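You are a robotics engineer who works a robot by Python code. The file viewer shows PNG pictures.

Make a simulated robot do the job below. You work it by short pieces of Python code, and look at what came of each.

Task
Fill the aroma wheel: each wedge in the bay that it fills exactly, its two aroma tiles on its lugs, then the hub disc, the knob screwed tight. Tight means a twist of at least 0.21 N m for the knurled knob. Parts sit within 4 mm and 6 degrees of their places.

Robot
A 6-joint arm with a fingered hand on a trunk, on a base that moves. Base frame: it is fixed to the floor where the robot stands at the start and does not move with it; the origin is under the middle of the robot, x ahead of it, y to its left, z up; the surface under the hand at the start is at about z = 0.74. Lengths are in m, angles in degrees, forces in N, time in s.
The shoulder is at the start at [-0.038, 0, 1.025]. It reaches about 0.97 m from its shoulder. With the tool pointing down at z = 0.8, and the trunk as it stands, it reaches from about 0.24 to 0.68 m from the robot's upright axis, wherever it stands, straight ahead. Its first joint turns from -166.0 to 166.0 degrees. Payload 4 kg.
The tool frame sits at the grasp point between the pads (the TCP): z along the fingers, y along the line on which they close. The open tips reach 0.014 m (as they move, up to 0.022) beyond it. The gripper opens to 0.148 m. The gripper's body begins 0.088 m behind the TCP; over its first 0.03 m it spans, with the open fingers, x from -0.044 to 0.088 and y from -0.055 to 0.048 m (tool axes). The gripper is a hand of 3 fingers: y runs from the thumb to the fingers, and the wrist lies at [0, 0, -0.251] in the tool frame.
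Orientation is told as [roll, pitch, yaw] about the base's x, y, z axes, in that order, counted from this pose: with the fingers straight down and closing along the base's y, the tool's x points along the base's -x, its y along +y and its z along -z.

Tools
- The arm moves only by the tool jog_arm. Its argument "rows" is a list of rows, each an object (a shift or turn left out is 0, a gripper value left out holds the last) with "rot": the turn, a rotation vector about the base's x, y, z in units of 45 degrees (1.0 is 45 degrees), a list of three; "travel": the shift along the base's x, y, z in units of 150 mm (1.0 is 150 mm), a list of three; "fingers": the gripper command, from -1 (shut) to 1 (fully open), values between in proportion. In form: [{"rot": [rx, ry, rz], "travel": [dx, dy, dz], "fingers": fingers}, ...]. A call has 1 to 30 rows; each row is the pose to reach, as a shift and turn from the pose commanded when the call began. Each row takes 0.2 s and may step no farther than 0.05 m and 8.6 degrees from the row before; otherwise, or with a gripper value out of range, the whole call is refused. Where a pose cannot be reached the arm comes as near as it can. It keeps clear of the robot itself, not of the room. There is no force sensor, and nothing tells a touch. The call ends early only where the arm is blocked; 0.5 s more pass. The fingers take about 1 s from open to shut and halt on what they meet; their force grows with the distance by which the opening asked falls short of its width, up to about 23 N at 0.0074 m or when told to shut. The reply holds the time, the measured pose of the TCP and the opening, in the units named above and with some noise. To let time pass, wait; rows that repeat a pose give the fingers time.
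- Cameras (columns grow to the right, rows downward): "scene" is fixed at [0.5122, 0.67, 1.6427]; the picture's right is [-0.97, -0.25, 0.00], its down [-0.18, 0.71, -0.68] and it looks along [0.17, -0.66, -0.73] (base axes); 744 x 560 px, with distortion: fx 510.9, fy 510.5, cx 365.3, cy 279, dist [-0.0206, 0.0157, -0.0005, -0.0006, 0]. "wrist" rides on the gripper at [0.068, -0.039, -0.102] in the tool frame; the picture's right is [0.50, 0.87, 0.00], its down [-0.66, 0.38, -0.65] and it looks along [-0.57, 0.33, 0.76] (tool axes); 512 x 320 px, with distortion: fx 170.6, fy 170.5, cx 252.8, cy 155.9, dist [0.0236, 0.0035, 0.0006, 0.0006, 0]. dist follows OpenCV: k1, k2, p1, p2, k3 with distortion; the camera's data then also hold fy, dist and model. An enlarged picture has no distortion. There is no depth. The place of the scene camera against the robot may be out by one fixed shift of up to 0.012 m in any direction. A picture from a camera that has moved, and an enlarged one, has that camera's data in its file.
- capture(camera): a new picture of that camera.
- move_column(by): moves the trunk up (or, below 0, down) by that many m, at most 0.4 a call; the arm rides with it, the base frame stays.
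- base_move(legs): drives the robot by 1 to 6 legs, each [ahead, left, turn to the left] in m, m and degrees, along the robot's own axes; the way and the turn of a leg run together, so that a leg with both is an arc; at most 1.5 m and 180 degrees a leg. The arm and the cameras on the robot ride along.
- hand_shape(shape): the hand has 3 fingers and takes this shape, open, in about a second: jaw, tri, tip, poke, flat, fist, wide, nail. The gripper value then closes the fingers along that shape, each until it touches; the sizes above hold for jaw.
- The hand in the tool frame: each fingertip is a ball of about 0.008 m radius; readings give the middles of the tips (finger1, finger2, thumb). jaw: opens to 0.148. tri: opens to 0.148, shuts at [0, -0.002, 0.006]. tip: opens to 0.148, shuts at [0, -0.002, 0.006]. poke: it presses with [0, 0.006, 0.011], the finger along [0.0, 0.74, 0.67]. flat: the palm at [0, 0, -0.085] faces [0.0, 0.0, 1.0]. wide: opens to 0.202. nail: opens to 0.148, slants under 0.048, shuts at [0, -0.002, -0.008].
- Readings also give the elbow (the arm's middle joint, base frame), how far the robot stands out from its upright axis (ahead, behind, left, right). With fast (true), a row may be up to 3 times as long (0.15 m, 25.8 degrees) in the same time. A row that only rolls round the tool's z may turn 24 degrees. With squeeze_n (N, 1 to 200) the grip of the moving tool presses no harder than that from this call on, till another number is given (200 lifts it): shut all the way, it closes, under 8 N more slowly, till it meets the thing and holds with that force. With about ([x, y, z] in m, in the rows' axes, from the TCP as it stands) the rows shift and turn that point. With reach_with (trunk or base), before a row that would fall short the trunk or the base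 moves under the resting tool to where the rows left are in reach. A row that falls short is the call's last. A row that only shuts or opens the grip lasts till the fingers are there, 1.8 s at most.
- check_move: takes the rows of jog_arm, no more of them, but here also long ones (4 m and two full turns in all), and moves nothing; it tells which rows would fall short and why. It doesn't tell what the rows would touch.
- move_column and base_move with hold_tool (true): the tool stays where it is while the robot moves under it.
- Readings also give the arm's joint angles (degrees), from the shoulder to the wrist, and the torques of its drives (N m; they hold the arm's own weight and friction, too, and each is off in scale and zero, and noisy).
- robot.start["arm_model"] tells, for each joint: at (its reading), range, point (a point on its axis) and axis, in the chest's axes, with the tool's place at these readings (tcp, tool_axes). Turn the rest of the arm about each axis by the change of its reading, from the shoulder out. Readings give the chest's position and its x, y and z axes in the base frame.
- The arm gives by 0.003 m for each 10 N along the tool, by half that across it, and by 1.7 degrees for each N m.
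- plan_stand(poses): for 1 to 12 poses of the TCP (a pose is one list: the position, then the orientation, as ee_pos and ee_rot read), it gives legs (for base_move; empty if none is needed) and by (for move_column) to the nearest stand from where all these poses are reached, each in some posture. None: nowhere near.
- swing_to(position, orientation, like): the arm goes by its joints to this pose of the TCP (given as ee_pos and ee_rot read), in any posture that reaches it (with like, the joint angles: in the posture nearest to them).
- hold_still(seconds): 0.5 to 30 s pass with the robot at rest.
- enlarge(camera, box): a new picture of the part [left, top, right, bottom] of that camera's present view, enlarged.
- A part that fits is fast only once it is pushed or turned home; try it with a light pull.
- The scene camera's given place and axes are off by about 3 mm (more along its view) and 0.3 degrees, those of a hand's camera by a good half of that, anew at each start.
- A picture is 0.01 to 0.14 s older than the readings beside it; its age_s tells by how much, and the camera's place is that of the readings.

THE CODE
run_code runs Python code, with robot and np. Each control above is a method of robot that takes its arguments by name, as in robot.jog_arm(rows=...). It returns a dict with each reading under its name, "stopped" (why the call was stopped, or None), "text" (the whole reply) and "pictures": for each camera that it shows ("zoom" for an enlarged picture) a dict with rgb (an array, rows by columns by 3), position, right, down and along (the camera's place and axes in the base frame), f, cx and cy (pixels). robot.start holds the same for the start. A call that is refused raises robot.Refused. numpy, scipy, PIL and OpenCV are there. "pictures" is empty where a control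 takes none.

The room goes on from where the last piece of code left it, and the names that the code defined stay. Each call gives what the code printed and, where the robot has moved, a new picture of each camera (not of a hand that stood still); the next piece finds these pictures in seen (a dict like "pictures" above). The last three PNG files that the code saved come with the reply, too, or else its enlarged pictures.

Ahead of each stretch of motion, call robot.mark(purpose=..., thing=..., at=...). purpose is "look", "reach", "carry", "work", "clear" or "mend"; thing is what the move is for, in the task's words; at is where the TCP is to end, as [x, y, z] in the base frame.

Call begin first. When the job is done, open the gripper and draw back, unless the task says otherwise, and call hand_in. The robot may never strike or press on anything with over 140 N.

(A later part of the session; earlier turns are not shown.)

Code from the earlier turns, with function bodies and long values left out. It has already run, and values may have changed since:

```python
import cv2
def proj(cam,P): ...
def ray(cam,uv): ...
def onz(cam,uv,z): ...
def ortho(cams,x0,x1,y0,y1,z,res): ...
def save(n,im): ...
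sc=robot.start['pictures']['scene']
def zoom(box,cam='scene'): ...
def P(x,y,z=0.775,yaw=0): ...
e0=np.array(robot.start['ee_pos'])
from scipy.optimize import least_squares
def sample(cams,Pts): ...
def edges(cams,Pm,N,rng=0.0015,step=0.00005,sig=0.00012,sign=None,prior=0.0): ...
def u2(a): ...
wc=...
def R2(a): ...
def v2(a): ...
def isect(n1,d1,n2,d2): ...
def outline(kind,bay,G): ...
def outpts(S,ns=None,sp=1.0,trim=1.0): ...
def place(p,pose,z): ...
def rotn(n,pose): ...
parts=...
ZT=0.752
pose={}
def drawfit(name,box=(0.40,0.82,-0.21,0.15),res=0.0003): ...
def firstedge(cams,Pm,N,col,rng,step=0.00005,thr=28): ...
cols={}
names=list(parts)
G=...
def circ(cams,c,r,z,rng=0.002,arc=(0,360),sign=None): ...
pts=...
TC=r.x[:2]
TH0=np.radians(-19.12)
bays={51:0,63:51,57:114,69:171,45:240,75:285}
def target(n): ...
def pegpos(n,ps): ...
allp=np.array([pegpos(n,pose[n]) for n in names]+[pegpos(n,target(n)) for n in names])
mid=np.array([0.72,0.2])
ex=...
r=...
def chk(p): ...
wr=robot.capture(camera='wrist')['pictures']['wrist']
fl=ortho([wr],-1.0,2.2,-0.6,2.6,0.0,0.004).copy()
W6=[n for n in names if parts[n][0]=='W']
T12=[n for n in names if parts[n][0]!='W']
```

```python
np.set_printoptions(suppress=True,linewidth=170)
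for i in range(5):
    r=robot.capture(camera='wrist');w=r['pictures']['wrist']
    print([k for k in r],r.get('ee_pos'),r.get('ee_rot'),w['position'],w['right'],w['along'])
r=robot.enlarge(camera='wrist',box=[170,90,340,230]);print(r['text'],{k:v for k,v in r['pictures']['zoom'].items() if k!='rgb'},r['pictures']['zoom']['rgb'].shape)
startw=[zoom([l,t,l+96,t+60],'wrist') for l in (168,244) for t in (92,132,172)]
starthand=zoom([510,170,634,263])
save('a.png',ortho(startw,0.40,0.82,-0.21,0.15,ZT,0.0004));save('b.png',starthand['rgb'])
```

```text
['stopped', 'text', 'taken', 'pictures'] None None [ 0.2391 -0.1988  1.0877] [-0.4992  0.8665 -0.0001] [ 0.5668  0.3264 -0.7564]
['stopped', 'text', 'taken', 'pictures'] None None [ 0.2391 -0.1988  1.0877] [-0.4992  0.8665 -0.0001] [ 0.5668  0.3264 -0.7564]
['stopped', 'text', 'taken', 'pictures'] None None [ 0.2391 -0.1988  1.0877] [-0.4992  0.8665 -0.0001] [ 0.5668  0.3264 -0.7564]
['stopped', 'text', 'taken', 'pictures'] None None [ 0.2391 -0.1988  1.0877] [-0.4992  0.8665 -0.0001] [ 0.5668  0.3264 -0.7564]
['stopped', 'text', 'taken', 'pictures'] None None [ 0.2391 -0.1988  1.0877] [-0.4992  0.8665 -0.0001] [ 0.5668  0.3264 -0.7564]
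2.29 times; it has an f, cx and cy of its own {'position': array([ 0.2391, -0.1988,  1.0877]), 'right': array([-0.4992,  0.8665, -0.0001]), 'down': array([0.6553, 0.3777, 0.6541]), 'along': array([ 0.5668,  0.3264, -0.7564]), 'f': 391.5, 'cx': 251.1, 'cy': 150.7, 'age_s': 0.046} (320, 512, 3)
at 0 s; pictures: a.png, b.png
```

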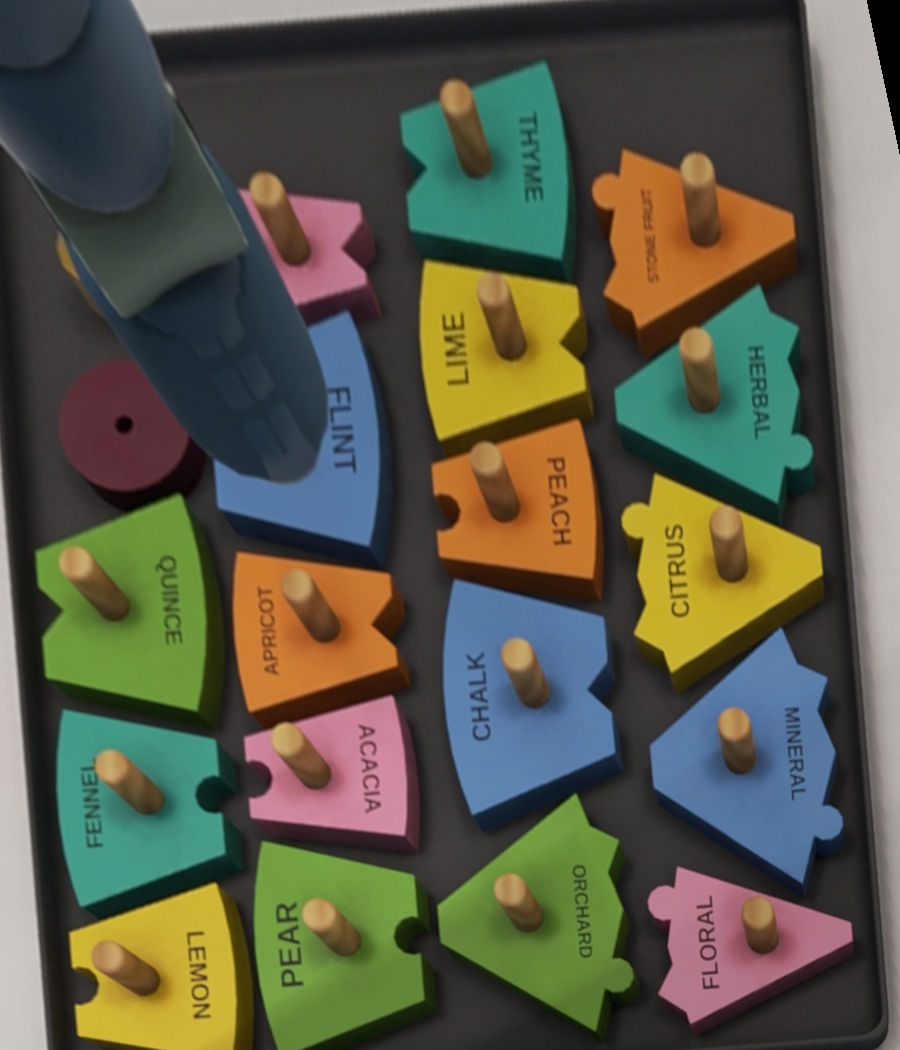

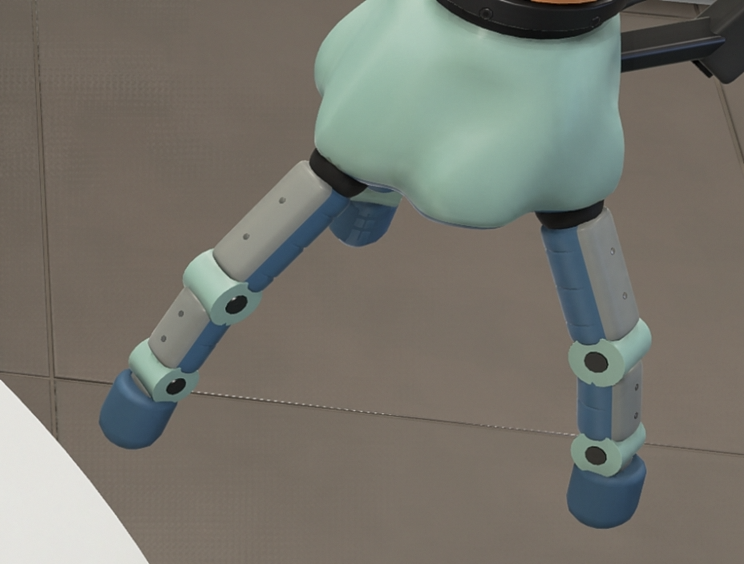

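```python
KEYS=['time','ee_pos','ee_rot','grip_width','joint angles','robot x, y, heading','chest position','chest axes','stands out','elbow','trunk travel left (down, up)','stopped']
def show(r,keys=KEYS):
    for k in keys: print(k,r.get(k))
robot.mark(purpose='reach',thing='ORCHARD wedge',at=[0.455,-0.06,0.80])
st=robot.move_column(by=-0.1);show(st)
```

```text
time 1.8
ee_pos [0.3071, -0.1599, 0.8851]
ee_rot [0.0, 0.0, 0.0]
grip_width 0.1479
joint angles [29.9, -7.9, 0.0, 120.0, 7.7, 56.8, -123.5]
robot x, y, heading [-0.0013, -0.0009, -0.3]
chest position [-0.0568, -0.0013, 0.9312]
chest axes [[0.9742, 0.0, -0.2256], [0.0, 1.0, 0.0001], [0.2256, -0.0001, 0.9742]]
stands out [0.39, 0.317, 0.353, 0.26]
elbow [0.0453, 0.0046, 1.293]
trunk travel left (down, up) [-0.075, 0.242]
stopped None
at 2 s; pictures: scene, wrist
```

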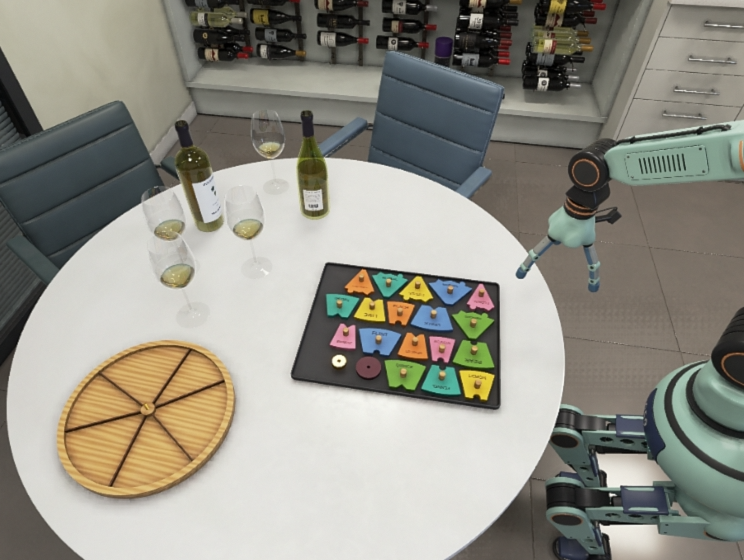

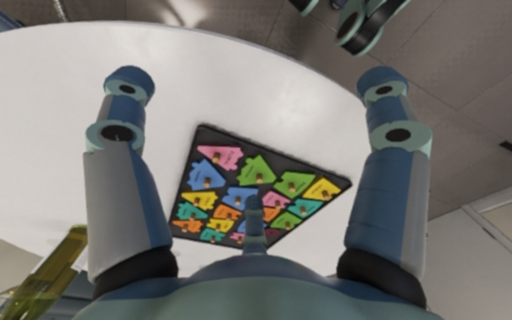

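```python
w1=[zoom([l,t,l+96,t+60],'wrist') for l in (166,256) for t in (118,158,198)]
h1=zoom([495,205,619,298]);st1=st
def twist(cur,goal):
    th=np.radians(goal[2]-cur[2]);d=R2(-np.radians(cur[2]))@(np.array(goal[:2])-cur[:2])
    if abs(th)<1e-4: return [d[0],d[1],0.]
    V=np.array([[np.sin(th),-(1-np.cos(th))],[1-np.cos(th),np.sin(th)]])/th
    a=np.linalg.solve(V,d);return [float(a[0]),float(a[1]),float(np.degrees(th))]
ph=130.5;goal=np.r_[TC+0.70*v2(np.radians(ph)),ph-180]
leg=twist(np.array([0,0,0.]),goal);print(goal,leg)
for t in np.linspace(0.1,1,10):
    th=np.radians(leg[2])*t;V=np.array([[np.sin(th),-(1-np.cos(th))],[1-np.cos(th),np.sin(th)]])/th
    print(np.linalg.norm(V@np.array(leg[:2])*t-TC).round(3),end=' ')
st=robot.base_move(legs=[leg]);show(st)
```

```text
[  0.40355593   0.51553681 -49.5       ] [0.15544131246141754, 0.6573884290525146, -49.5]
0.844 0.829 0.813 0.797 0.781 0.765 0.748 0.732 0.716 0.7 time 8.1
ee_pos [0.4824, 0.1817, 0.8843]
ee_rot [0.0, 0.0, -49.2]
grip_width 0.1479
joint angles [29.8, -7.9, 0.0, 120.1, 7.7, 56.7, -123.4]
robot x, y, heading [0.4019, 0.5187, -49.6]
chest position [0.3664, 0.5623, 0.9315]
chest axes [[0.6359, -0.738, -0.2256], [0.7576, 0.6527, 0.0002], [0.1471, -0.1711, 0.9742]]
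stands out [0.389, 0.317, 0.352, 0.26]
elbow [0.4366, 0.4882, 1.2926]
trunk travel left (down, up) [-0.078, 0.239]
stopped None
at 8 s; pictures: scene, wrist, 208_zoom.png, 209_zoom.png, 210_zoom.png
```

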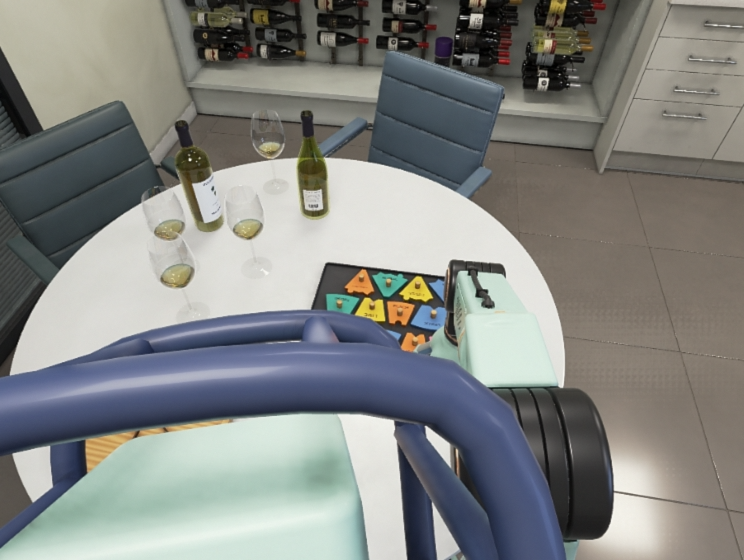

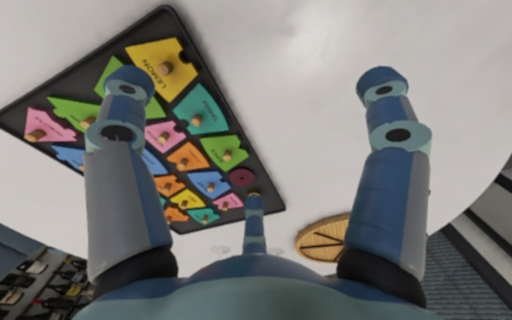

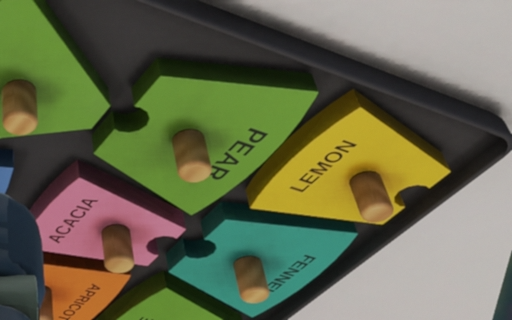

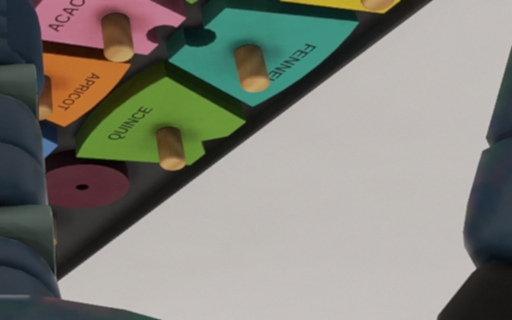

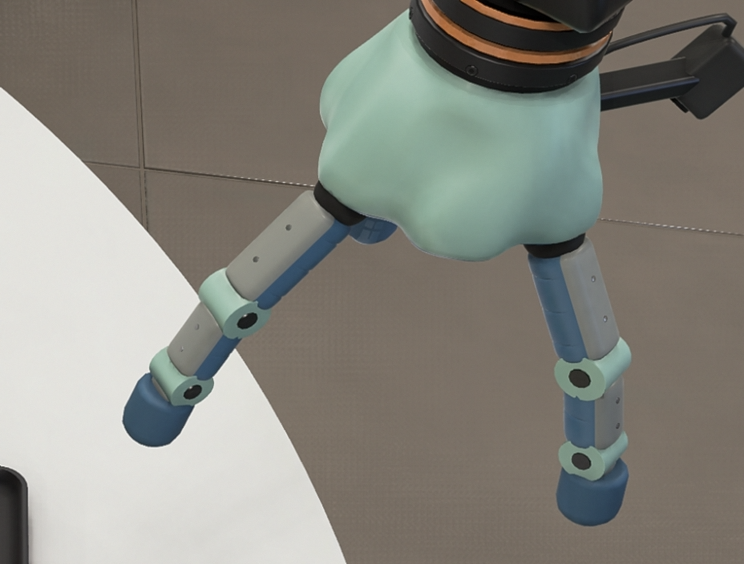

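```python
from scipy.spatial.transform import Rotation as Rot
def wzooms(box,zf=4.0):
    w,h=512/zf,320/zf;l,t,r,b=box
    nx=max(1,int(np.ceil((r-l-8)/(w-8))));ny=max(1,int(np.ceil((b-t-8)/(h-8))))
    xs=np.linspace(l,r-w,nx) if nx>1 else [(l+r-w)/2];ys=np.linspace(t,b-h,ny) if ny>1 else [(t+b-h)/2]
    out=[]
    for x in xs:
        for y in ys:
            x=int(np.clip(x,0,512-w));y=int(np.clip(y,0,320-h));out.append(zoom([x,y,x+w,y+h],'wrist'))
    return out
w2=wzooms([0,0,290,235]);st2=st
def camT(c):
    T=np.eye(4);M=np.c_[c['right'],c['down'],c['along']];U,_,Vt=np.linalg.svd(M);T[:3,:3]=U@Vt;T[:3,3]=c['position'];return T
def withT(cams,T):
    return [dict(c,position=T[:3,3],right=T[:3,0],down=T[:3,1],along=T[:3,2]) for c in cams]
def dT(x):
    T=np.eye(4);T[:3,:3]=Rot.from_rotvec(np.asarray(x[3:6])).as_matrix();T[:3,3]=x[:3];return T
def Tv(T): return np.r_[T[:3,3],Rot.from_matrix(T[:3,:3]).as_rotvec()]
inv=np.linalg.inv
OUT={n:outpts(outline(parts[n][0],parts[n][1],G),sp=1.0,trim=1.5) for n in names}
def partedges(cams,n,ps,z,rng,col=None,sub=1):
    p,nn,_,ids=OUT[n];p,nn=p[::sub],nn[::sub]
    Pm=place(p,ps,z);N=rotn(nn,ps)
    ins=sample(cams,Pm-N*(rng+0.0005));ref=cols[n] if col is None else col
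    ch=lambda c:c/np.linalg.norm(c,axis=-1,keepdims=True)
    good=(np.linalg.norm(ch(ins+1e-6)-ch(ref),axis=1)<0.13)&(np.linalg.norm(ins,axis=1)>0.5*np.linalg.norm(ref))
    if good.sum()<8: return Pm[:0],Pm[:0],N[:0],None
    c=np.median(ins[good],0)
    E,ok=firstedge(cams,Pm,N,c,rng,step=max(0.00005,rng/40),thr=22);ok&=good
    return E[ok],Pm[ok],N[ok],c
def pnp_tray(cams,T0,ns,rngs=(0.006,0.004,0.002,0.0012,0.0012),verbose=True):
    T=T0.copy()
    for rng in rngs:
        cs=withT(cams,T);o=[partedges(cs,n,pose[n],ZT,rng,sub=2) for n in ns]
        E,Pm,N=[np.vstack([a[i] for a in o]) for i in range(3)]
        rc=(E-T[:3,3])@T[:3,:3];ctr=dT(np.r_[Pm.mean(0),0,0,0])
        dist=np.linalg.norm(rc,axis=1);wt=np.median(dist)/dist
        def f(x):
            Tn=ctr@dT(x*0.001)@inv(ctr)@T;d=rc@Tn[:3,:3].T;q=Tn[:3,3]+d*((ZT-Tn[2,3])/d[:,2])[:,None]
            return np.r_[((q-Pm)*N).sum(1)*1000*wt,x[3:]*0.01]
        r=least_squares(f,np.zeros(6),loss='cauchy',f_scale=rng*150);T=ctr@dT(r.x*0.001)@inv(ctr)@T
    if verbose: print('n',len(E),'med',np.median(abs(r.fun)).round(3))
    return T
views=[]
for cams in (startw,w1,w2):
    Tr=camT(cams[0]);Tm=pnp_tray(cams,dT([0.005,0.006,0,0,0,0])@Tr,names);views.append((Tr,Tm))
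    Y=Tr@inv(Tm);c=np.array([0.55,0,ZT,1]);print((Y@c-c)[:3].round(4),np.degrees(Tv(Y)[3:]).round(2),(Tr[:3,3]-Tm[:3,3]).round(4))
def overlay(cams,items,box,z,res=0.0003):
    im=ortho(cams,*box,z,res).copy()
    for Q in items:
        Q=onz(cams[0],proj(cams[0],Q),z)
        for q in Q: cv2.circle(im,(int(round((box[3]-q[1])/res)),int(round((box[1]-q[0])/res))),0,(255,0,0),1)
    return im
save('a.png',overlay(withT(w2,views[2][1]),[place(OUT[n][0],pose[n],ZT) for n in names],(0.40,0.82,-0.21,0.15),ZT,0.0004))
```

```text
n 1908 med 0.146
[-0.006  -0.0067  0.0031] [ 0.04  0.09 -0.19] [-0.0062 -0.0059  0.0035]
n 1747 med 0.13
[-0.0073 -0.0068  0.0025] [ 0.08  0.13 -0.12] [-0.0071 -0.0066  0.0029]
n 1455 med 0.115
[-0.0061 -0.0044  0.0028] [ 0.24  0.1  -0.13] [-0.0052 -0.005   0.004 ]
at 8 s; pictures: a.png
```

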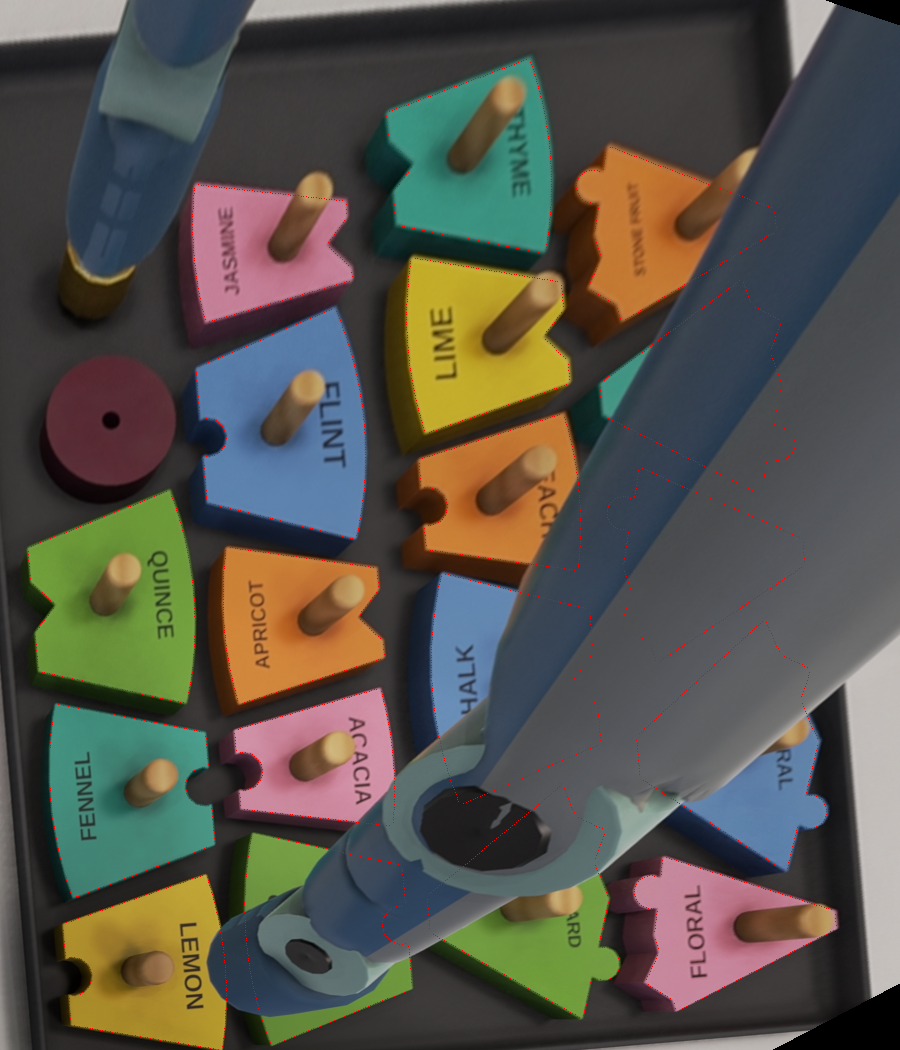

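```python
for s_,c in ((robot.start,startw[0]),(st1,w1[0]),(st2,w2[0])):
    Rt=Rot.from_euler('xyz',s_['ee_rot'],degrees=True).as_matrix()@np.diag([-1,1,-1.])
    print(((c['position']-s_['ee_pos'])@Rt).round(4),(Rt.T@camT(c)[:3,:3]).round(4).tolist())
for b,t in (((191,316),(166,240)),((257,268),(241,194))):
    p=onz(sc,b,0.74);zs=np.arange(0.8,1.05,0.002);d=[np.linalg.norm(onz(sc,t,z)[:2]-p[:2]) for z in zs];print('glass',p.round(3),zs[np.argmin(d)],min(d))
st=robot.base_move(legs=[[0.065,0,0]]);show(st)
```

```text
[ 0.0666 -0.0381 -0.1031] [[0.4992, -0.6554, -0.5668], [0.8665, 0.3777, 0.3264], [0.0001, -0.6541, 0.7564]]
[ 0.0687 -0.0397 -0.1029] [[0.5002, -0.6551, -0.5663], [0.8659, 0.3778, 0.3278], [-0.0008, -0.6543, 0.7562]]
[ 0.0688 -0.039  -0.1036] [[0.4988, -0.656, -0.5665], [0.8667, 0.3779, 0.3256], [0.0005, -0.6534, 0.757]]
glass [1.077 0.069 0.74 ] 0.9700000000000002 0.009013514655267833
glass [ 0.991 -0.11   0.74 ] 0.9680000000000002 0.001574073998164837
time 9.3
ee_pos [0.5269, 0.1329, 0.8838]
ee_rot [0.0, 0.0, -49.3]
grip_width 0.1479
joint angles [29.8, -7.9, 0.0, 120.1, 7.7, 56.7, -123.4]
robot x, y, heading [0.4442, 0.4704, -49.3]
chest position [0.409, 0.5111, 0.9315]
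chest axes [[0.6358, -0.738, -0.2259], [0.7576, 0.6527, 0.0], [0.1474, -0.1711, 0.9742]]
stands out [0.39, 0.316, 0.353, 0.26]
elbow [0.4817, 0.4405, 1.2935]
trunk travel left (down, up) [-0.078, 0.239]
stopped None
at 9 s; pictures: scene, wrist
```

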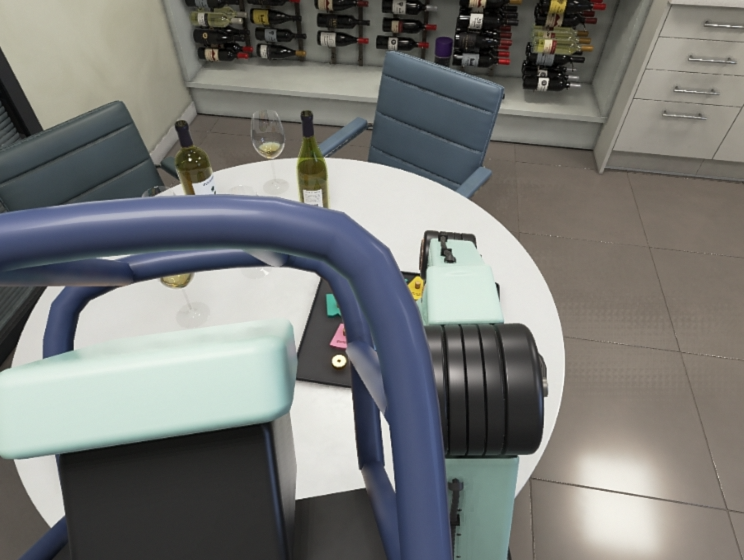

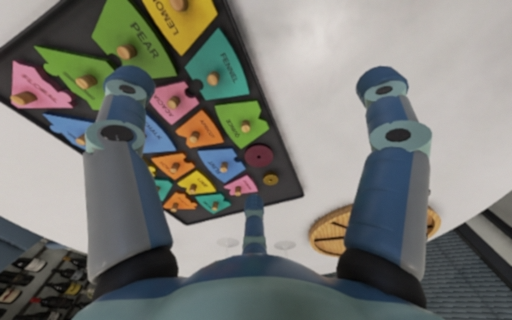

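```python
AM=robot.start['arm_model'];JI=[0,1,3,4,5,6]
def chestT(s):
    T=np.eye(4);T[:3,:3]=np.array(s['chest axes']).T;T[:3,3]=s['chest position'];return T
def fk(q,CT):
    T=np.eye(4)
    for j in JI:
        a=np.array(AM['axis'][j]);a=a/np.linalg.norm(a);p=np.array(AM['point'][j]);R=Rot.from_rotvec(a*np.radians(q[j]-AM['at'][j])).as_matrix()
        M=np.eye(4);M[:3,:3]=R;M[:3,3]=p-R@p;T=T@M
    M=np.eye(4);M[:3,:3]=np.array(AM['tool_axes']).T;M[:3,3]=AM['tcp'];return CT@T@M
D0=np.diag([-1,1,-1.])
def Rz(d): return Rot.from_euler('z',d,degrees=True).as_matrix()
def TT(p,yaw):
    T=np.eye(4);T[:3,:3]=Rz(yaw)@D0;T[:3,3]=p;return T
def ik(T,q0,CT):
    def f(x):
        q=np.zeros(7);q[JI]=x;F=fk(q,CT);return np.r_[(F[:3,3]-T[:3,3])*1000,Rot.from_matrix(F[:3,:3]@T[:3,:3].T).as_rotvec()*300]
    r=least_squares(f,np.array(q0)[JI],method='lm');q=np.zeros(7);q[JI]=r.x;return q,np.linalg.norm(r.fun)
CT=chestT(st);print(fk(st['joint angles'],CT)[:3,3].round(4),st['ee_pos'])
w3=wzooms([0,0,310,225]);st3=st
Tr=camT(w3[0]);Tm=pnp_tray(w3,dT([0.006,0.005,-0.003,0,0,0])@Tr,names);views.append((Tr,Tm))
Y=Tr@inv(Tm);c=np.array([0.55,0,ZT,1]);print((Y@c-c)[:3].round(4),np.degrees(Tv(Y)[3:]).round(2))
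SH=np.array([-0.0065,-0.0055]);sh=(CT@[0.03,0,0,1])[:3];print('shoulder',sh)
def wrap(a): return (a+180)%360-180
e=np.array(st['ee_pos'])
for n in W6:
    out=[]
    for ps in (pose[n],target(n)):
        p=np.r_[pegpos(n,ps)+SH,0.80];az=np.degrees(np.arctan2(p[1]-sh[1],p[0]-sh[0]))
        q,err=ik(TT(p,az-90),[-(az+49.3),40,0,60,0,80,0],CT)
        t=robot.check_move(rows=[{'travel':((p-e)/0.15).tolist(),'rot':[0,0,wrap(az-90+49.3)/45]}])['text'].split('\n')[0]
        print(n,p.round(3),round(az),round(np.linalg.norm(p[:2]-sh[:2]),3),q.round(0),round(err,1),t[:200])
```

```text
[0.5255 0.1319 0.8846] [0.5269, 0.1329, 0.8838]
n 1583 med 0.095
[-0.0055 -0.0046  0.0025] [ 0.3   0.02 -0.07]
shoulder [0.428074 0.48896  0.924723]
FLORAL [ 0.443 -0.155  0.8  ] -89 0.644 [42. 39.  0. 62.  9. 69. -5.] 0.0 every row is in reach
FLORAL [1.009 0.259 0.8  ] -22 0.625 [-30.  34.   0.  69.  -7.  66.   4.] 0.0 every row is in reach
STONE FRUIT [ 0.723 -0.131  0.8  ] -65 0.686 [16. 46.  0. 43.  4. 78. -1.] 0.0 every row is in reach
STONE FRUIT [1.08  0.309 0.8  ] -15 0.677 [-36.  46.   0.  48.  -8.  76.   3.] 0.0 every row is in reach
CITRUS [ 0.59  -0.142  0.8  ] -76 0.651 [28. 39.  0. 59.  7. 70. -3.] 0.0 every row is in reach
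CITRUS [1.004 0.345 0.8  ] -14 0.593 [-38.  30.   0.  78.  -9.  62.   6.] 0.0 every row is in reach
HERBAL [ 0.657 -0.131  0.8  ] -70 0.66 [22. 40.  0. 56.  5. 72. -3.] 0.0 every row is in reach
HERBAL [1.053 0.348 0.8  ] -13 0.641 [-39.  38.   0.  63.  -9.  69.   5.] 0.0 every row is in reach
ORCHARD [ 0.451 -0.062  0.8  ] -88 0.551 [41. 24.  0. 89. 10. 57. -8.] 0.0 every row is in reach
ORCHARD [0.982 0.298 0.8  ] -19 0.586 [-32.  28.   0.  80.  -8.  60.   5.] 0.0 every row is in reach
MINERAL [ 0.514 -0.145  0.8  ] -82 0.64 [35. 38.  0. 63.  8. 68. -4.] 0.0 every row is in reach
MINERAL [1.058 0.262 0.8  ] -20 0.67 [-31.  43.   0.  51.  -7.  74.   3.] 0.0 every row is in reach
at 9 s; pictures: scene, wrist, 236_zoom.png, 237_zoom.png, 238_zoom.png
```

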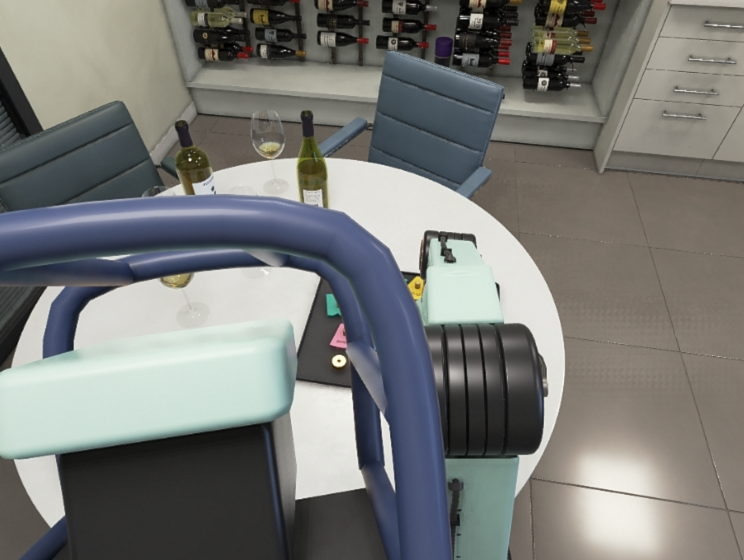

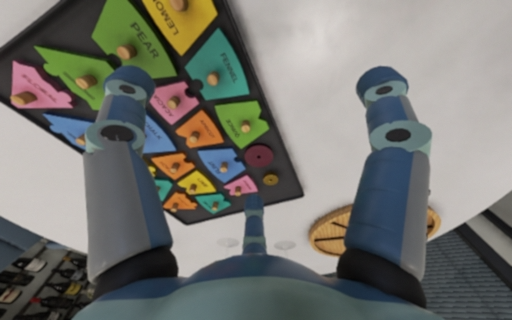

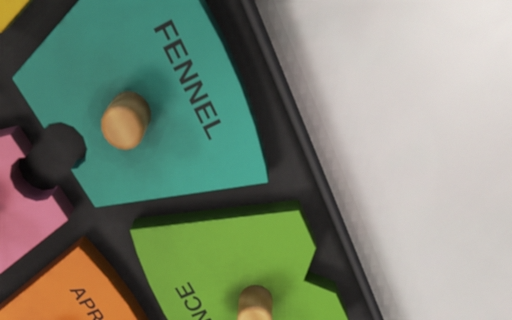

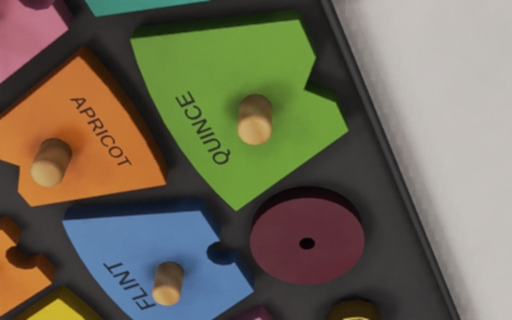

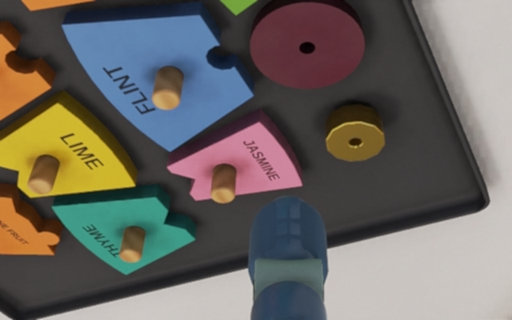

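```python
cmd=dict(p=np.array([0.5262,0.1324,0.8842]),yaw=-49.3,tilt=np.zeros(3),w=0.148)
def fcmd(w): return float(np.clip(2*w/0.148-1,-1,1))
def cmdR(yaw,tilt): return Rot.from_rotvec(np.radians(tilt)).as_matrix()@Rz(yaw)
LOG=[]
def mkrows(path):
    R0=cmdR(cmd['yaw'],cmd['tilt']);rows=[]
    for a in path:
        rv=Rot.from_matrix(cmdR(a['yaw'],a['tilt'])@R0.T).as_rotvec()
        rows.append({'travel':((a['p']-cmd['p'])/0.15).tolist(),'rot':(np.degrees(rv)/45).tolist(),'fingers':fcmd(a['w'])})
    return rows
def go(path,**kw):
    global st
    st=robot.jog_arm(rows=mkrows(path),**kw)
    cmd.update({k:np.copy(v) if isinstance(v,np.ndarray) else v for k,v in path[-1].items()})
    LOG.append((dict(cmd),{k:v for k,v in st.items() if k!='pictures'}))
    print('t',st['time'],'cmd',cmd['p'].round(4),round(cmd['yaw'],2),'ee',st['ee_pos'],st['ee_rot'],'w',st['grip_width'],'q',st['joint angles'],'STOPPED '+str(st['stopped']) if st['stopped'] else '')
    return st
def pt(base=None,**kw):
    d=dict(cmd if base is None else base);d.update(kw);d['p']=np.array(d['p'],float);return d
def prof(n,ramp=3):
    v=np.array([min(1,(i+0.6)/ramp,(n-i-0.4)/ramp) for i in range(n)]);return np.cumsum(v)/v.sum()
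def lerp(a,b,s): return {k:a[k]+(b[k]-a[k])*s for k in a}
def line(a,b,n,ramp=2): return [lerp(a,b,s) for s in prof(n,ramp)]
def travel(a,b,zc,lead=3,lag=2,via=None,nup=4,ndn=4,wspan=(0.0,0.7)):
    """rise to zc, cross (curving through via), sink to b; the phases overlap"""
    def xy(s):
        if via is None: return a['p'][:2]+(b['p'][:2]-a['p'][:2])*s
        c=2*np.array(via)-0.5*(a['p'][:2]+b['p'][:2]);return (1-s)**2*a['p'][:2]+2*s*(1-s)*c+s*s*b['p'][:2]
    ss=np.linspace(0,1,201);XY=np.array([xy(s) for s in ss]);L=np.r_[0,np.cumsum(np.linalg.norm(np.diff(XY,axis=0),axis=1))]
    n=4
    while True:
        s=prof(n);m=np.diff(np.r_[0,s]).max()
        if m*L[-1]<=0.046 and m*abs(b['yaw']-a['yaw'])<=8.3: break
        n+=1
    N=lead+n+lag;S=np.r_[np.zeros(lead),s,np.ones(lag)]
    up=np.r_[prof(nup,2),np.ones(N)][:N];dn=np.r_[np.zeros(N),prof(ndn,2)][-N:]
    out=[]
    for i in range(N):
        d=lerp(a,b,S[i]);u=np.interp(S[i]*L[-1],L,ss) if L[-1]>1e-9 else S[i]
        d['p']=np.r_[xy(u),a['p'][2]+(zc-a['p'][2])*up[i]+(b['p'][2]-zc)*dn[i]]
        d['w']=a['w']+(b['w']-a['w'])*np.clip((S[i]-wspan[0])/(wspan[1]-wspan[0]),0,1);out.append(d)
    return out
n='ORCHARD';pp=pegpos(n,pose[n])+SH
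robot.mark(purpose='reach',thing='ORCHARD wedge',at=[*pp,0.773])
b=pt(p=[*pp,0.805],yaw=-55.,w=0.028)
path=travel(pt(),b,cmd['p'][2],lead=0,lag=1,ndn=8)
go(path);print(st['fingertips'],st['joint torques'])
```

```text
t 11.6 cmd [ 0.451  -0.0615  0.805 ] -55.0 ee [0.4489, -0.0619, 0.8049] [0.1, 0.0, -55.0] w 0.0388 q [41.5, 24.3, 0.0, 88.6, 10.3, 57.9, -130.6] 
[[0.0223, 0.0126, 0.0063], [-0.0218, 0.013, 0.0061], [-0.0001, -0.0298, 0.0056]] [2.83, -19.77, 0.38, -5.75, -0.11, -0.05, -0.04]
at 12 s; pictures: scene, wrist
```

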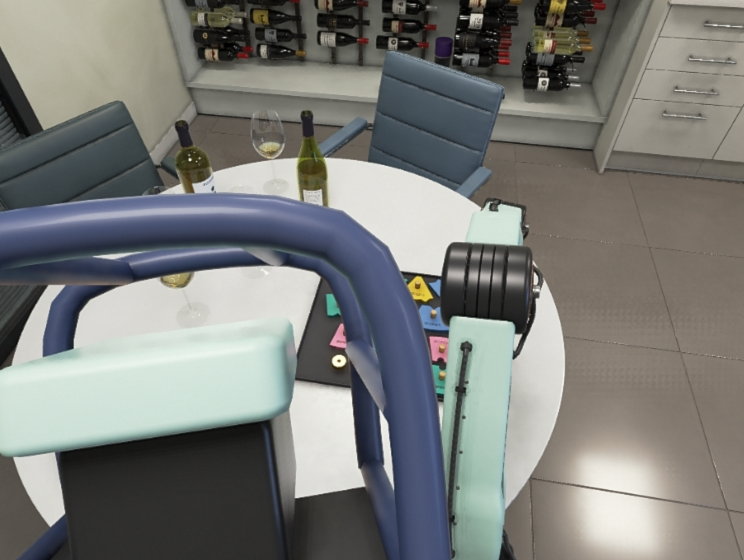

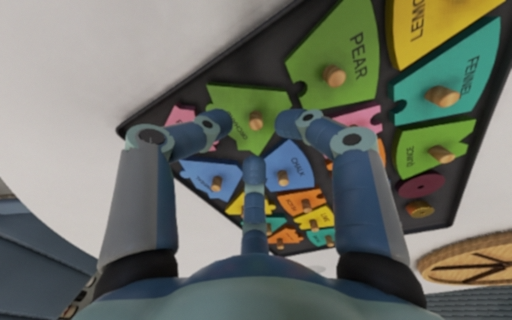

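```python
print(st['text'])
print({k:v for k,v in st['pictures']['wrist'].items() if k!='rgb'})
print({k:v for k,v in seen['wrist'].items() if k!='rgb'})
w4=wzooms([170,0,510,230]);st4=st
Tr=camT(w4[0]);Tm=pnp_tray(w4,dT([0.006,0.005,-0.003,0,0,0])@Tr,names);views.append((Tr,Tm))
Y=Tr@inv(Tm);c=np.array([0.46,-0.05,ZT,1]);print((Y@c-c)[:3].round(4),np.degrees(Tv(Y)[3:]).round(2))
def mosaic(cams,box,zf=4):
    c=cams[0];l,t,r,b=box
    U,V=np.meshgrid(np.arange(l,r,1/zf),np.arange(t,b,1/zf))
    d=((U-252.8)/170.6)[...,None]*c['right']+((V-155.9)/170.6)[...,None]*c['down']+c['along']
    im=np.nan_to_num(sample(cams,c['position']+d*0.1)).astype(np.uint8)
    return im,dict(c,f=170.6*zf,cx=(252.8-l)*zf,cy=(155.9-t)*zf,rgb=im)
Xn=np.eye(4);Xn[:3,:3]=np.array([[0.4995,-0.6555,-0.5665],[0.8663,0.3779,0.3266],[0,-0.6539,0.7566]]);U,_,Vt=np.linalg.svd(Xn[:3,:3]);Xn[:3,:3]=U@Vt;Xn[:3,3]=[0.068,-0.0392,-0.1025]
im,mc=mosaic(w4,[170,50,350,210],6)
Tt=Tr@inv(Xn)
for f in st['fingertips']:
    p=(Tt@np.r_[f,1])[:3];uv=proj(mc,p);cv2.circle(im,tuple(np.round(uv).astype(int).tolist()),int(0.008/((p-mc['position'])@mc['along'])*mc['f']),(255,0,0),1)
save('a.png',im);print(Tt.round(4))
```

```text
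time: 11.6
ee_pos: [0.4489, -0.0619, 0.8049]
ee_rot: [0.1, 0.0, -55.0]
grip_width: 0.0388
shape: jaw
fingertips: [[0.0223, 0.0126, 0.0063], [-0.0218, 0.013, 0.0061], [-0.0001, -0.0298, 0.0056]]
joint angles: [41.5, 24.3, 0.0, 88.6, 10.3, 57.9, -130.6]
joint torques: [2.83, -19.77, 0.38, -5.75, -0.11, -0.05, -0.04]
elbow: [0.4732, 0.2475, 1.2081]
joints allow a turn about the tool's z of: [300.0, -40.0]
trunk travel left (down, up): [-0.078, 0.239]
robot x, y, heading: [0.4444, 0.4701, -49.3]
stands out: [0.468, 0.317, 0.353, 0.415]
chest position: [0.409, 0.511, 0.9315]
chest axes: [[0.6359, -0.7381, -0.2256], [0.7576, 0.6527, 0.0], [0.1472, -0.1709, 0.9742]]
Traceback (most recent call last):
  File "code22", line 2, in <module>
    print({k:v for k,v in st['pictures']['wrist'].items() if k!='rgb'})
                          ~~~~~~~~~~~~~~^^^^^^^^^
KeyError: 'wrist'
at 12 s; pictures: none, as the robot has not moved
```

```python
print({k:v for k,v in seen['wrist'].items() if k!='rgb'})
w4=wzooms([170,0,510,230]);st4=st
Tr=camT(w4[0]);Tm=pnp_tray(w4,dT([0.006,0.005,-0.003,0,0,0])@Tr,names);views.append((Tr,Tm))
Y=Tr@inv(Tm);c=np.array([0.46,-0.05,ZT,1]);print((Y@c-c)[:3].round(4),np.degrees(Tv(Y)[3:]).round(2))
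def mosaic(cams,box,zf=4):
    c=cams[0];l,t,r,b=box
    U,V=np.meshgrid(np.arange(l,r,1/zf),np.arange(t,b,1/zf))
    d=((U-252.8)/170.6)[...,None]*c['right']+((V-155.9)/170.6)[...,None]*c['down']+c['along']
    im=np.nan_to_num(sample(cams,c['position']+d*0.1)).astype(np.uint8)
    return im,dict(c,f=170.6*zf,cx=(252.8-l)*zf,cy=(155.9-t)*zf,rgb=im)
Xn=np.eye(4);Xn[:3,:3]=np.array([[0.4995,-0.6555,-0.5665],[0.8663,0.3779,0.3266],[0,-0.6539,0.7566]]);U,_,Vt=np.linalg.svd(Xn[:3,:3]);Xn[:3,:3]=U@Vt;Xn[:3,3]=[0.068,-0.0392,-0.1025]
im,mc=mosaic(w4,[170,50,350,210],6)
Tt=Tr@inv(Xn)
for f in st['fingertips']:
    p=(Tt@np.r_[f,1])[:3];uv=proj(mc,p);cv2.circle(im,tuple(np.round(uv).astype(int).tolist()),int(0.008/((p-mc['position'])@mc['along'])*mc['f']),(255,0,0),1)
save('a.png',im);print(Tt.round(4))
```

```text
{'position': array([ 0.3774, -0.0306,  0.9089]), 'right': array([0.4222, 0.9065, 0.0054]), 'down': array([ 0.6841, -0.3225,  0.6543]), 'along': array([ 0.5948, -0.2726, -0.7563]), 'f': 170.6, 'cx': 252.8, 'cy': 155.9, 'fy': 170.5, 'dist': array([0.0236, 0.0035, 0.0006, 0.0006, 0.    ]), 'model': 'radial', 'age_s': 0.031}
n 1107 med 0.083
[-0.0054 -0.0056  0.0033] [ 0.23 -0.08 -0.11]
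[[-0.5745  0.8185  0.0027  0.4489]
 [ 0.8185  0.5745  0.0043 -0.0631]
 [ 0.002   0.0047 -1.      0.8065]
 [ 0.      0.      0.      1.    ]]
at 12 s; pictures: a.png
```

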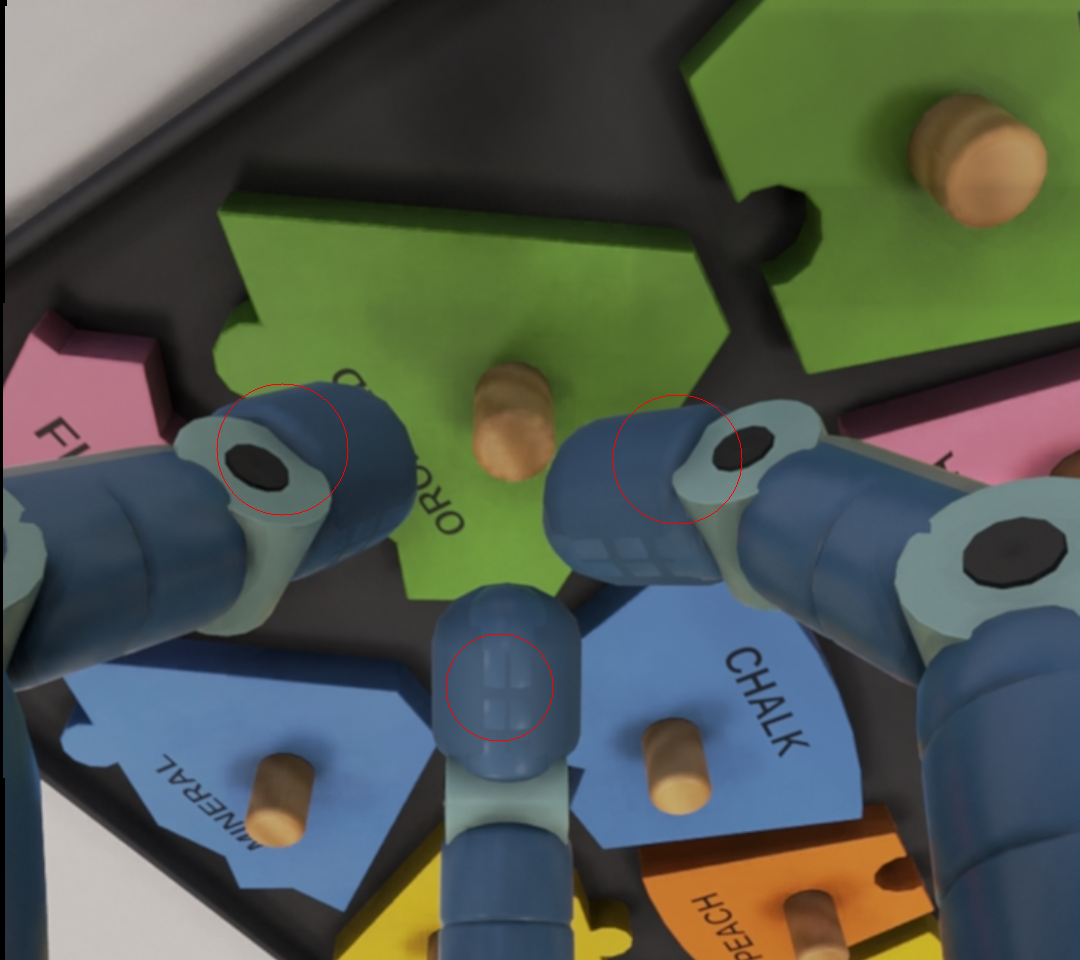

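```python
C0=np.array([0.6,-0.02,ZT])
def handeye(views,verbose=True):
    def unpack(x): return dT(np.r_[x[:3]*0.001,np.radians(x[3:6])]),dT(np.r_[C0+x[6:9]*0.001,np.radians(x[9:12])]),1+x[12]*0.001
    def f(x):
        X,Y,s=unpack(x);o=[x[:3]/1.5,x[3:6]/0.17,[x[12]/5]]
        for Tr,Tm in views:
            M=Tm.copy();M[:3,3]=(M[:3,3]-C0)*s;A=Tr@X;B=Y@M
            o+=[(A[:3,3]-B[:3,3])*1000/0.7,np.degrees(Rot.from_matrix(A[:3,:3]@B[:3,:3].T).as_rotvec())/0.07]
        return np.concatenate(o)
    r=least_squares(f,np.zeros(13));sd=np.sqrt(np.diag(inv(r.jac.T@r.jac)))
    if verbose:
        print('X(cam)',r.x[:6].round(2),'in tool',(Xn[:3,:3]@r.x[:3]).round(2),'Y',r.x[6:12].round(2),'s',r.x[12].round(1));print('sd',sd.round(2));print((r.fun[7:].reshape(-1,6)*[.7,.7,.7,.07,.07,.07]).round(2))
    return unpack(r.x)
X,Y,S_=handeye(views)
def m2b(p): return (Y@np.r_[(np.asarray(p)-C0)*S_,1])[:3]
pg=m2b(np.r_[pegpos('ORCHARD',pose['ORCHARD']),ZT]);print(pg)
pc=inv(views[-1][1])@np.r_[pegpos('ORCHARD',pose['ORCHARD']),ZT,1];print('peg base in tool',(Xn@X@pc)[:3].round(4))
print(robot.check_move(rows=[{'travel':[0,0,0]}])['text'])
```

```text
X(cam) [-0.1  -0.02 -0.01 -0.17 -0.09 -0.09] in tool [-0.03 -0.09  0.  ] Y [-4.78 -6.2   3.12  0.06 -0.1  -0.11] s 2.9
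sd [0.94 1.21 1.3  0.07 0.09 0.09 0.8  0.81 1.63 0.06 0.07 0.11 2.15]
[[ 0.57  0.38  0.14 -0.04 -0.03 -0.06]
 [-0.58 -0.39 -0.08  0.    0.02  0.01]
 [-0.01  0.3   0.23  0.01  0.08 -0.01]
 [-0.06 -0.1  -0.4   0.06  0.    0.05]
 [ 0.07 -0.19  0.11 -0.01 -0.08  0.01]]
[ 0.452194   -0.06207198  0.75484351]
peg base in tool [-0.0013  0.003   0.051 ]
every row is in reach
fingertips at the last pose, as now bent (base frame): [[0.45, -0.047, 0.803], [0.463, -0.067, 0.803], [0.433, -0.074, 0.801]]
at 12 s; pictures: scene, wrist
```

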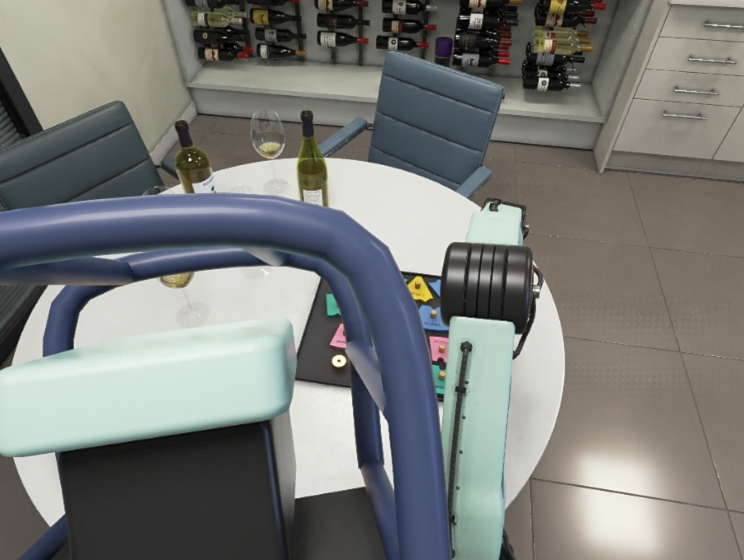

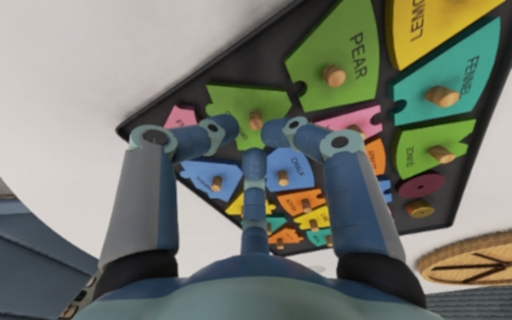

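```python
st=robot.hold_still(seconds=0.5);print(st['text'])
w=robot.capture(camera='wrist')['pictures']['wrist'];print((camT(w)@inv(Xn)).round(4))
```

```text
time: 12.4
ee_pos: [0.449, -0.0617, 0.805]
ee_rot: [0.1, 0.0, -55.0]
grip_width: 0.0282
shape: jaw
fingertips: [[0.0167, 0.0099, 0.0049], [-0.0164, 0.0098, 0.0048], [0.0001, -0.0208, 0.005]]
joint angles: [41.5, 24.3, 0.0, 88.6, 10.3, 57.8, -130.6]
joint torques: [2.82, -18.95, 0.23, -5.96, -0.06, 0.04, -0.06]
elbow: [0.4732, 0.2475, 1.2081]
trunk travel left (down, up): [-0.078, 0.239]
robot x, y, heading: [0.4444, 0.4701, -49.3]
stands out: [0.465, 0.317, 0.353, 0.411]
chest position: [0.409, 0.5111, 0.9315]
chest axes: [[0.6359, -0.7381, -0.2256], [0.7576, 0.6527, 0.0], [0.1472, -0.1709, 0.9742]]
[[-0.5745  0.8185  0.0027  0.4489]
 [ 0.8185  0.5745  0.0044 -0.0631]
 [ 0.002   0.0047 -1.      0.8065]
 [ 0.      0.      0.      1.    ]]
at 12 s; pictures: scene, wrist
```

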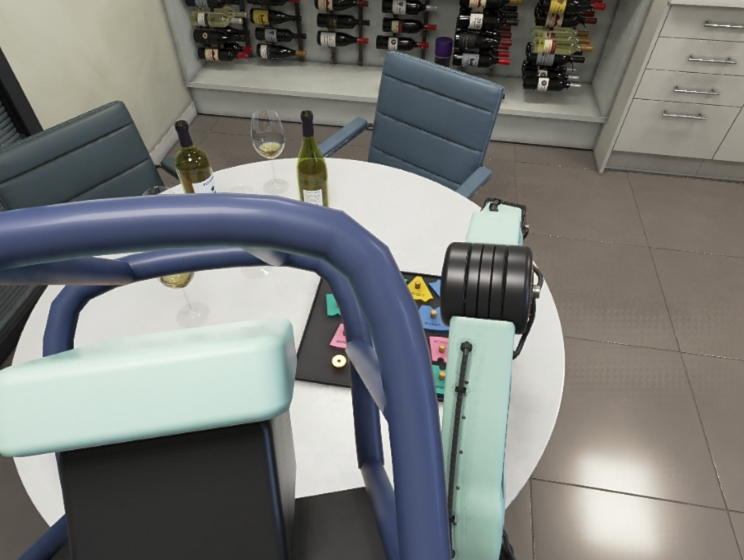

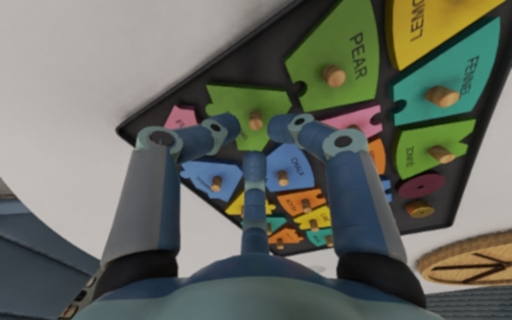

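```python
Rt=Rz(cmd['yaw'])@D0
d=Rt@np.array([-0.0016,0.0025,0.051-0.0163]);print(d)
a=pt();b=pt(p=cmd['p']+d)
path=[]
for s,sl in zip(prof(5,2),(0.5,0.9,1,1,1)):
    path.append(pt(p=a['p']+d*[sl,sl,s]))
path+=[pt(b,w=0.0)]
go(path,squeeze_n=12);print(st['fingertips'],st['joint torques'])
```

```text
[ 0.0029656  0.0001233 -0.0347   ]
t 15.4 cmd [ 0.4539 -0.0614  0.7703] -55.0 ee [0.4527, -0.0608, 0.7693] [0.2, 0.0, -54.9] w 0.0088 q [40.5, 26.8, 0.0, 90.7, 10.7, 53.2, -130.5] 
[[0.0106, 0.0058, 0.0051], [-0.0104, 0.0058, 0.0065], [-0.0004, -0.0106, 0.0054]] [3.35, -19.74, 0.41, -5.96, -0.07, 0.04, -0.08]
at 15 s; pictures: scene, wrist
```

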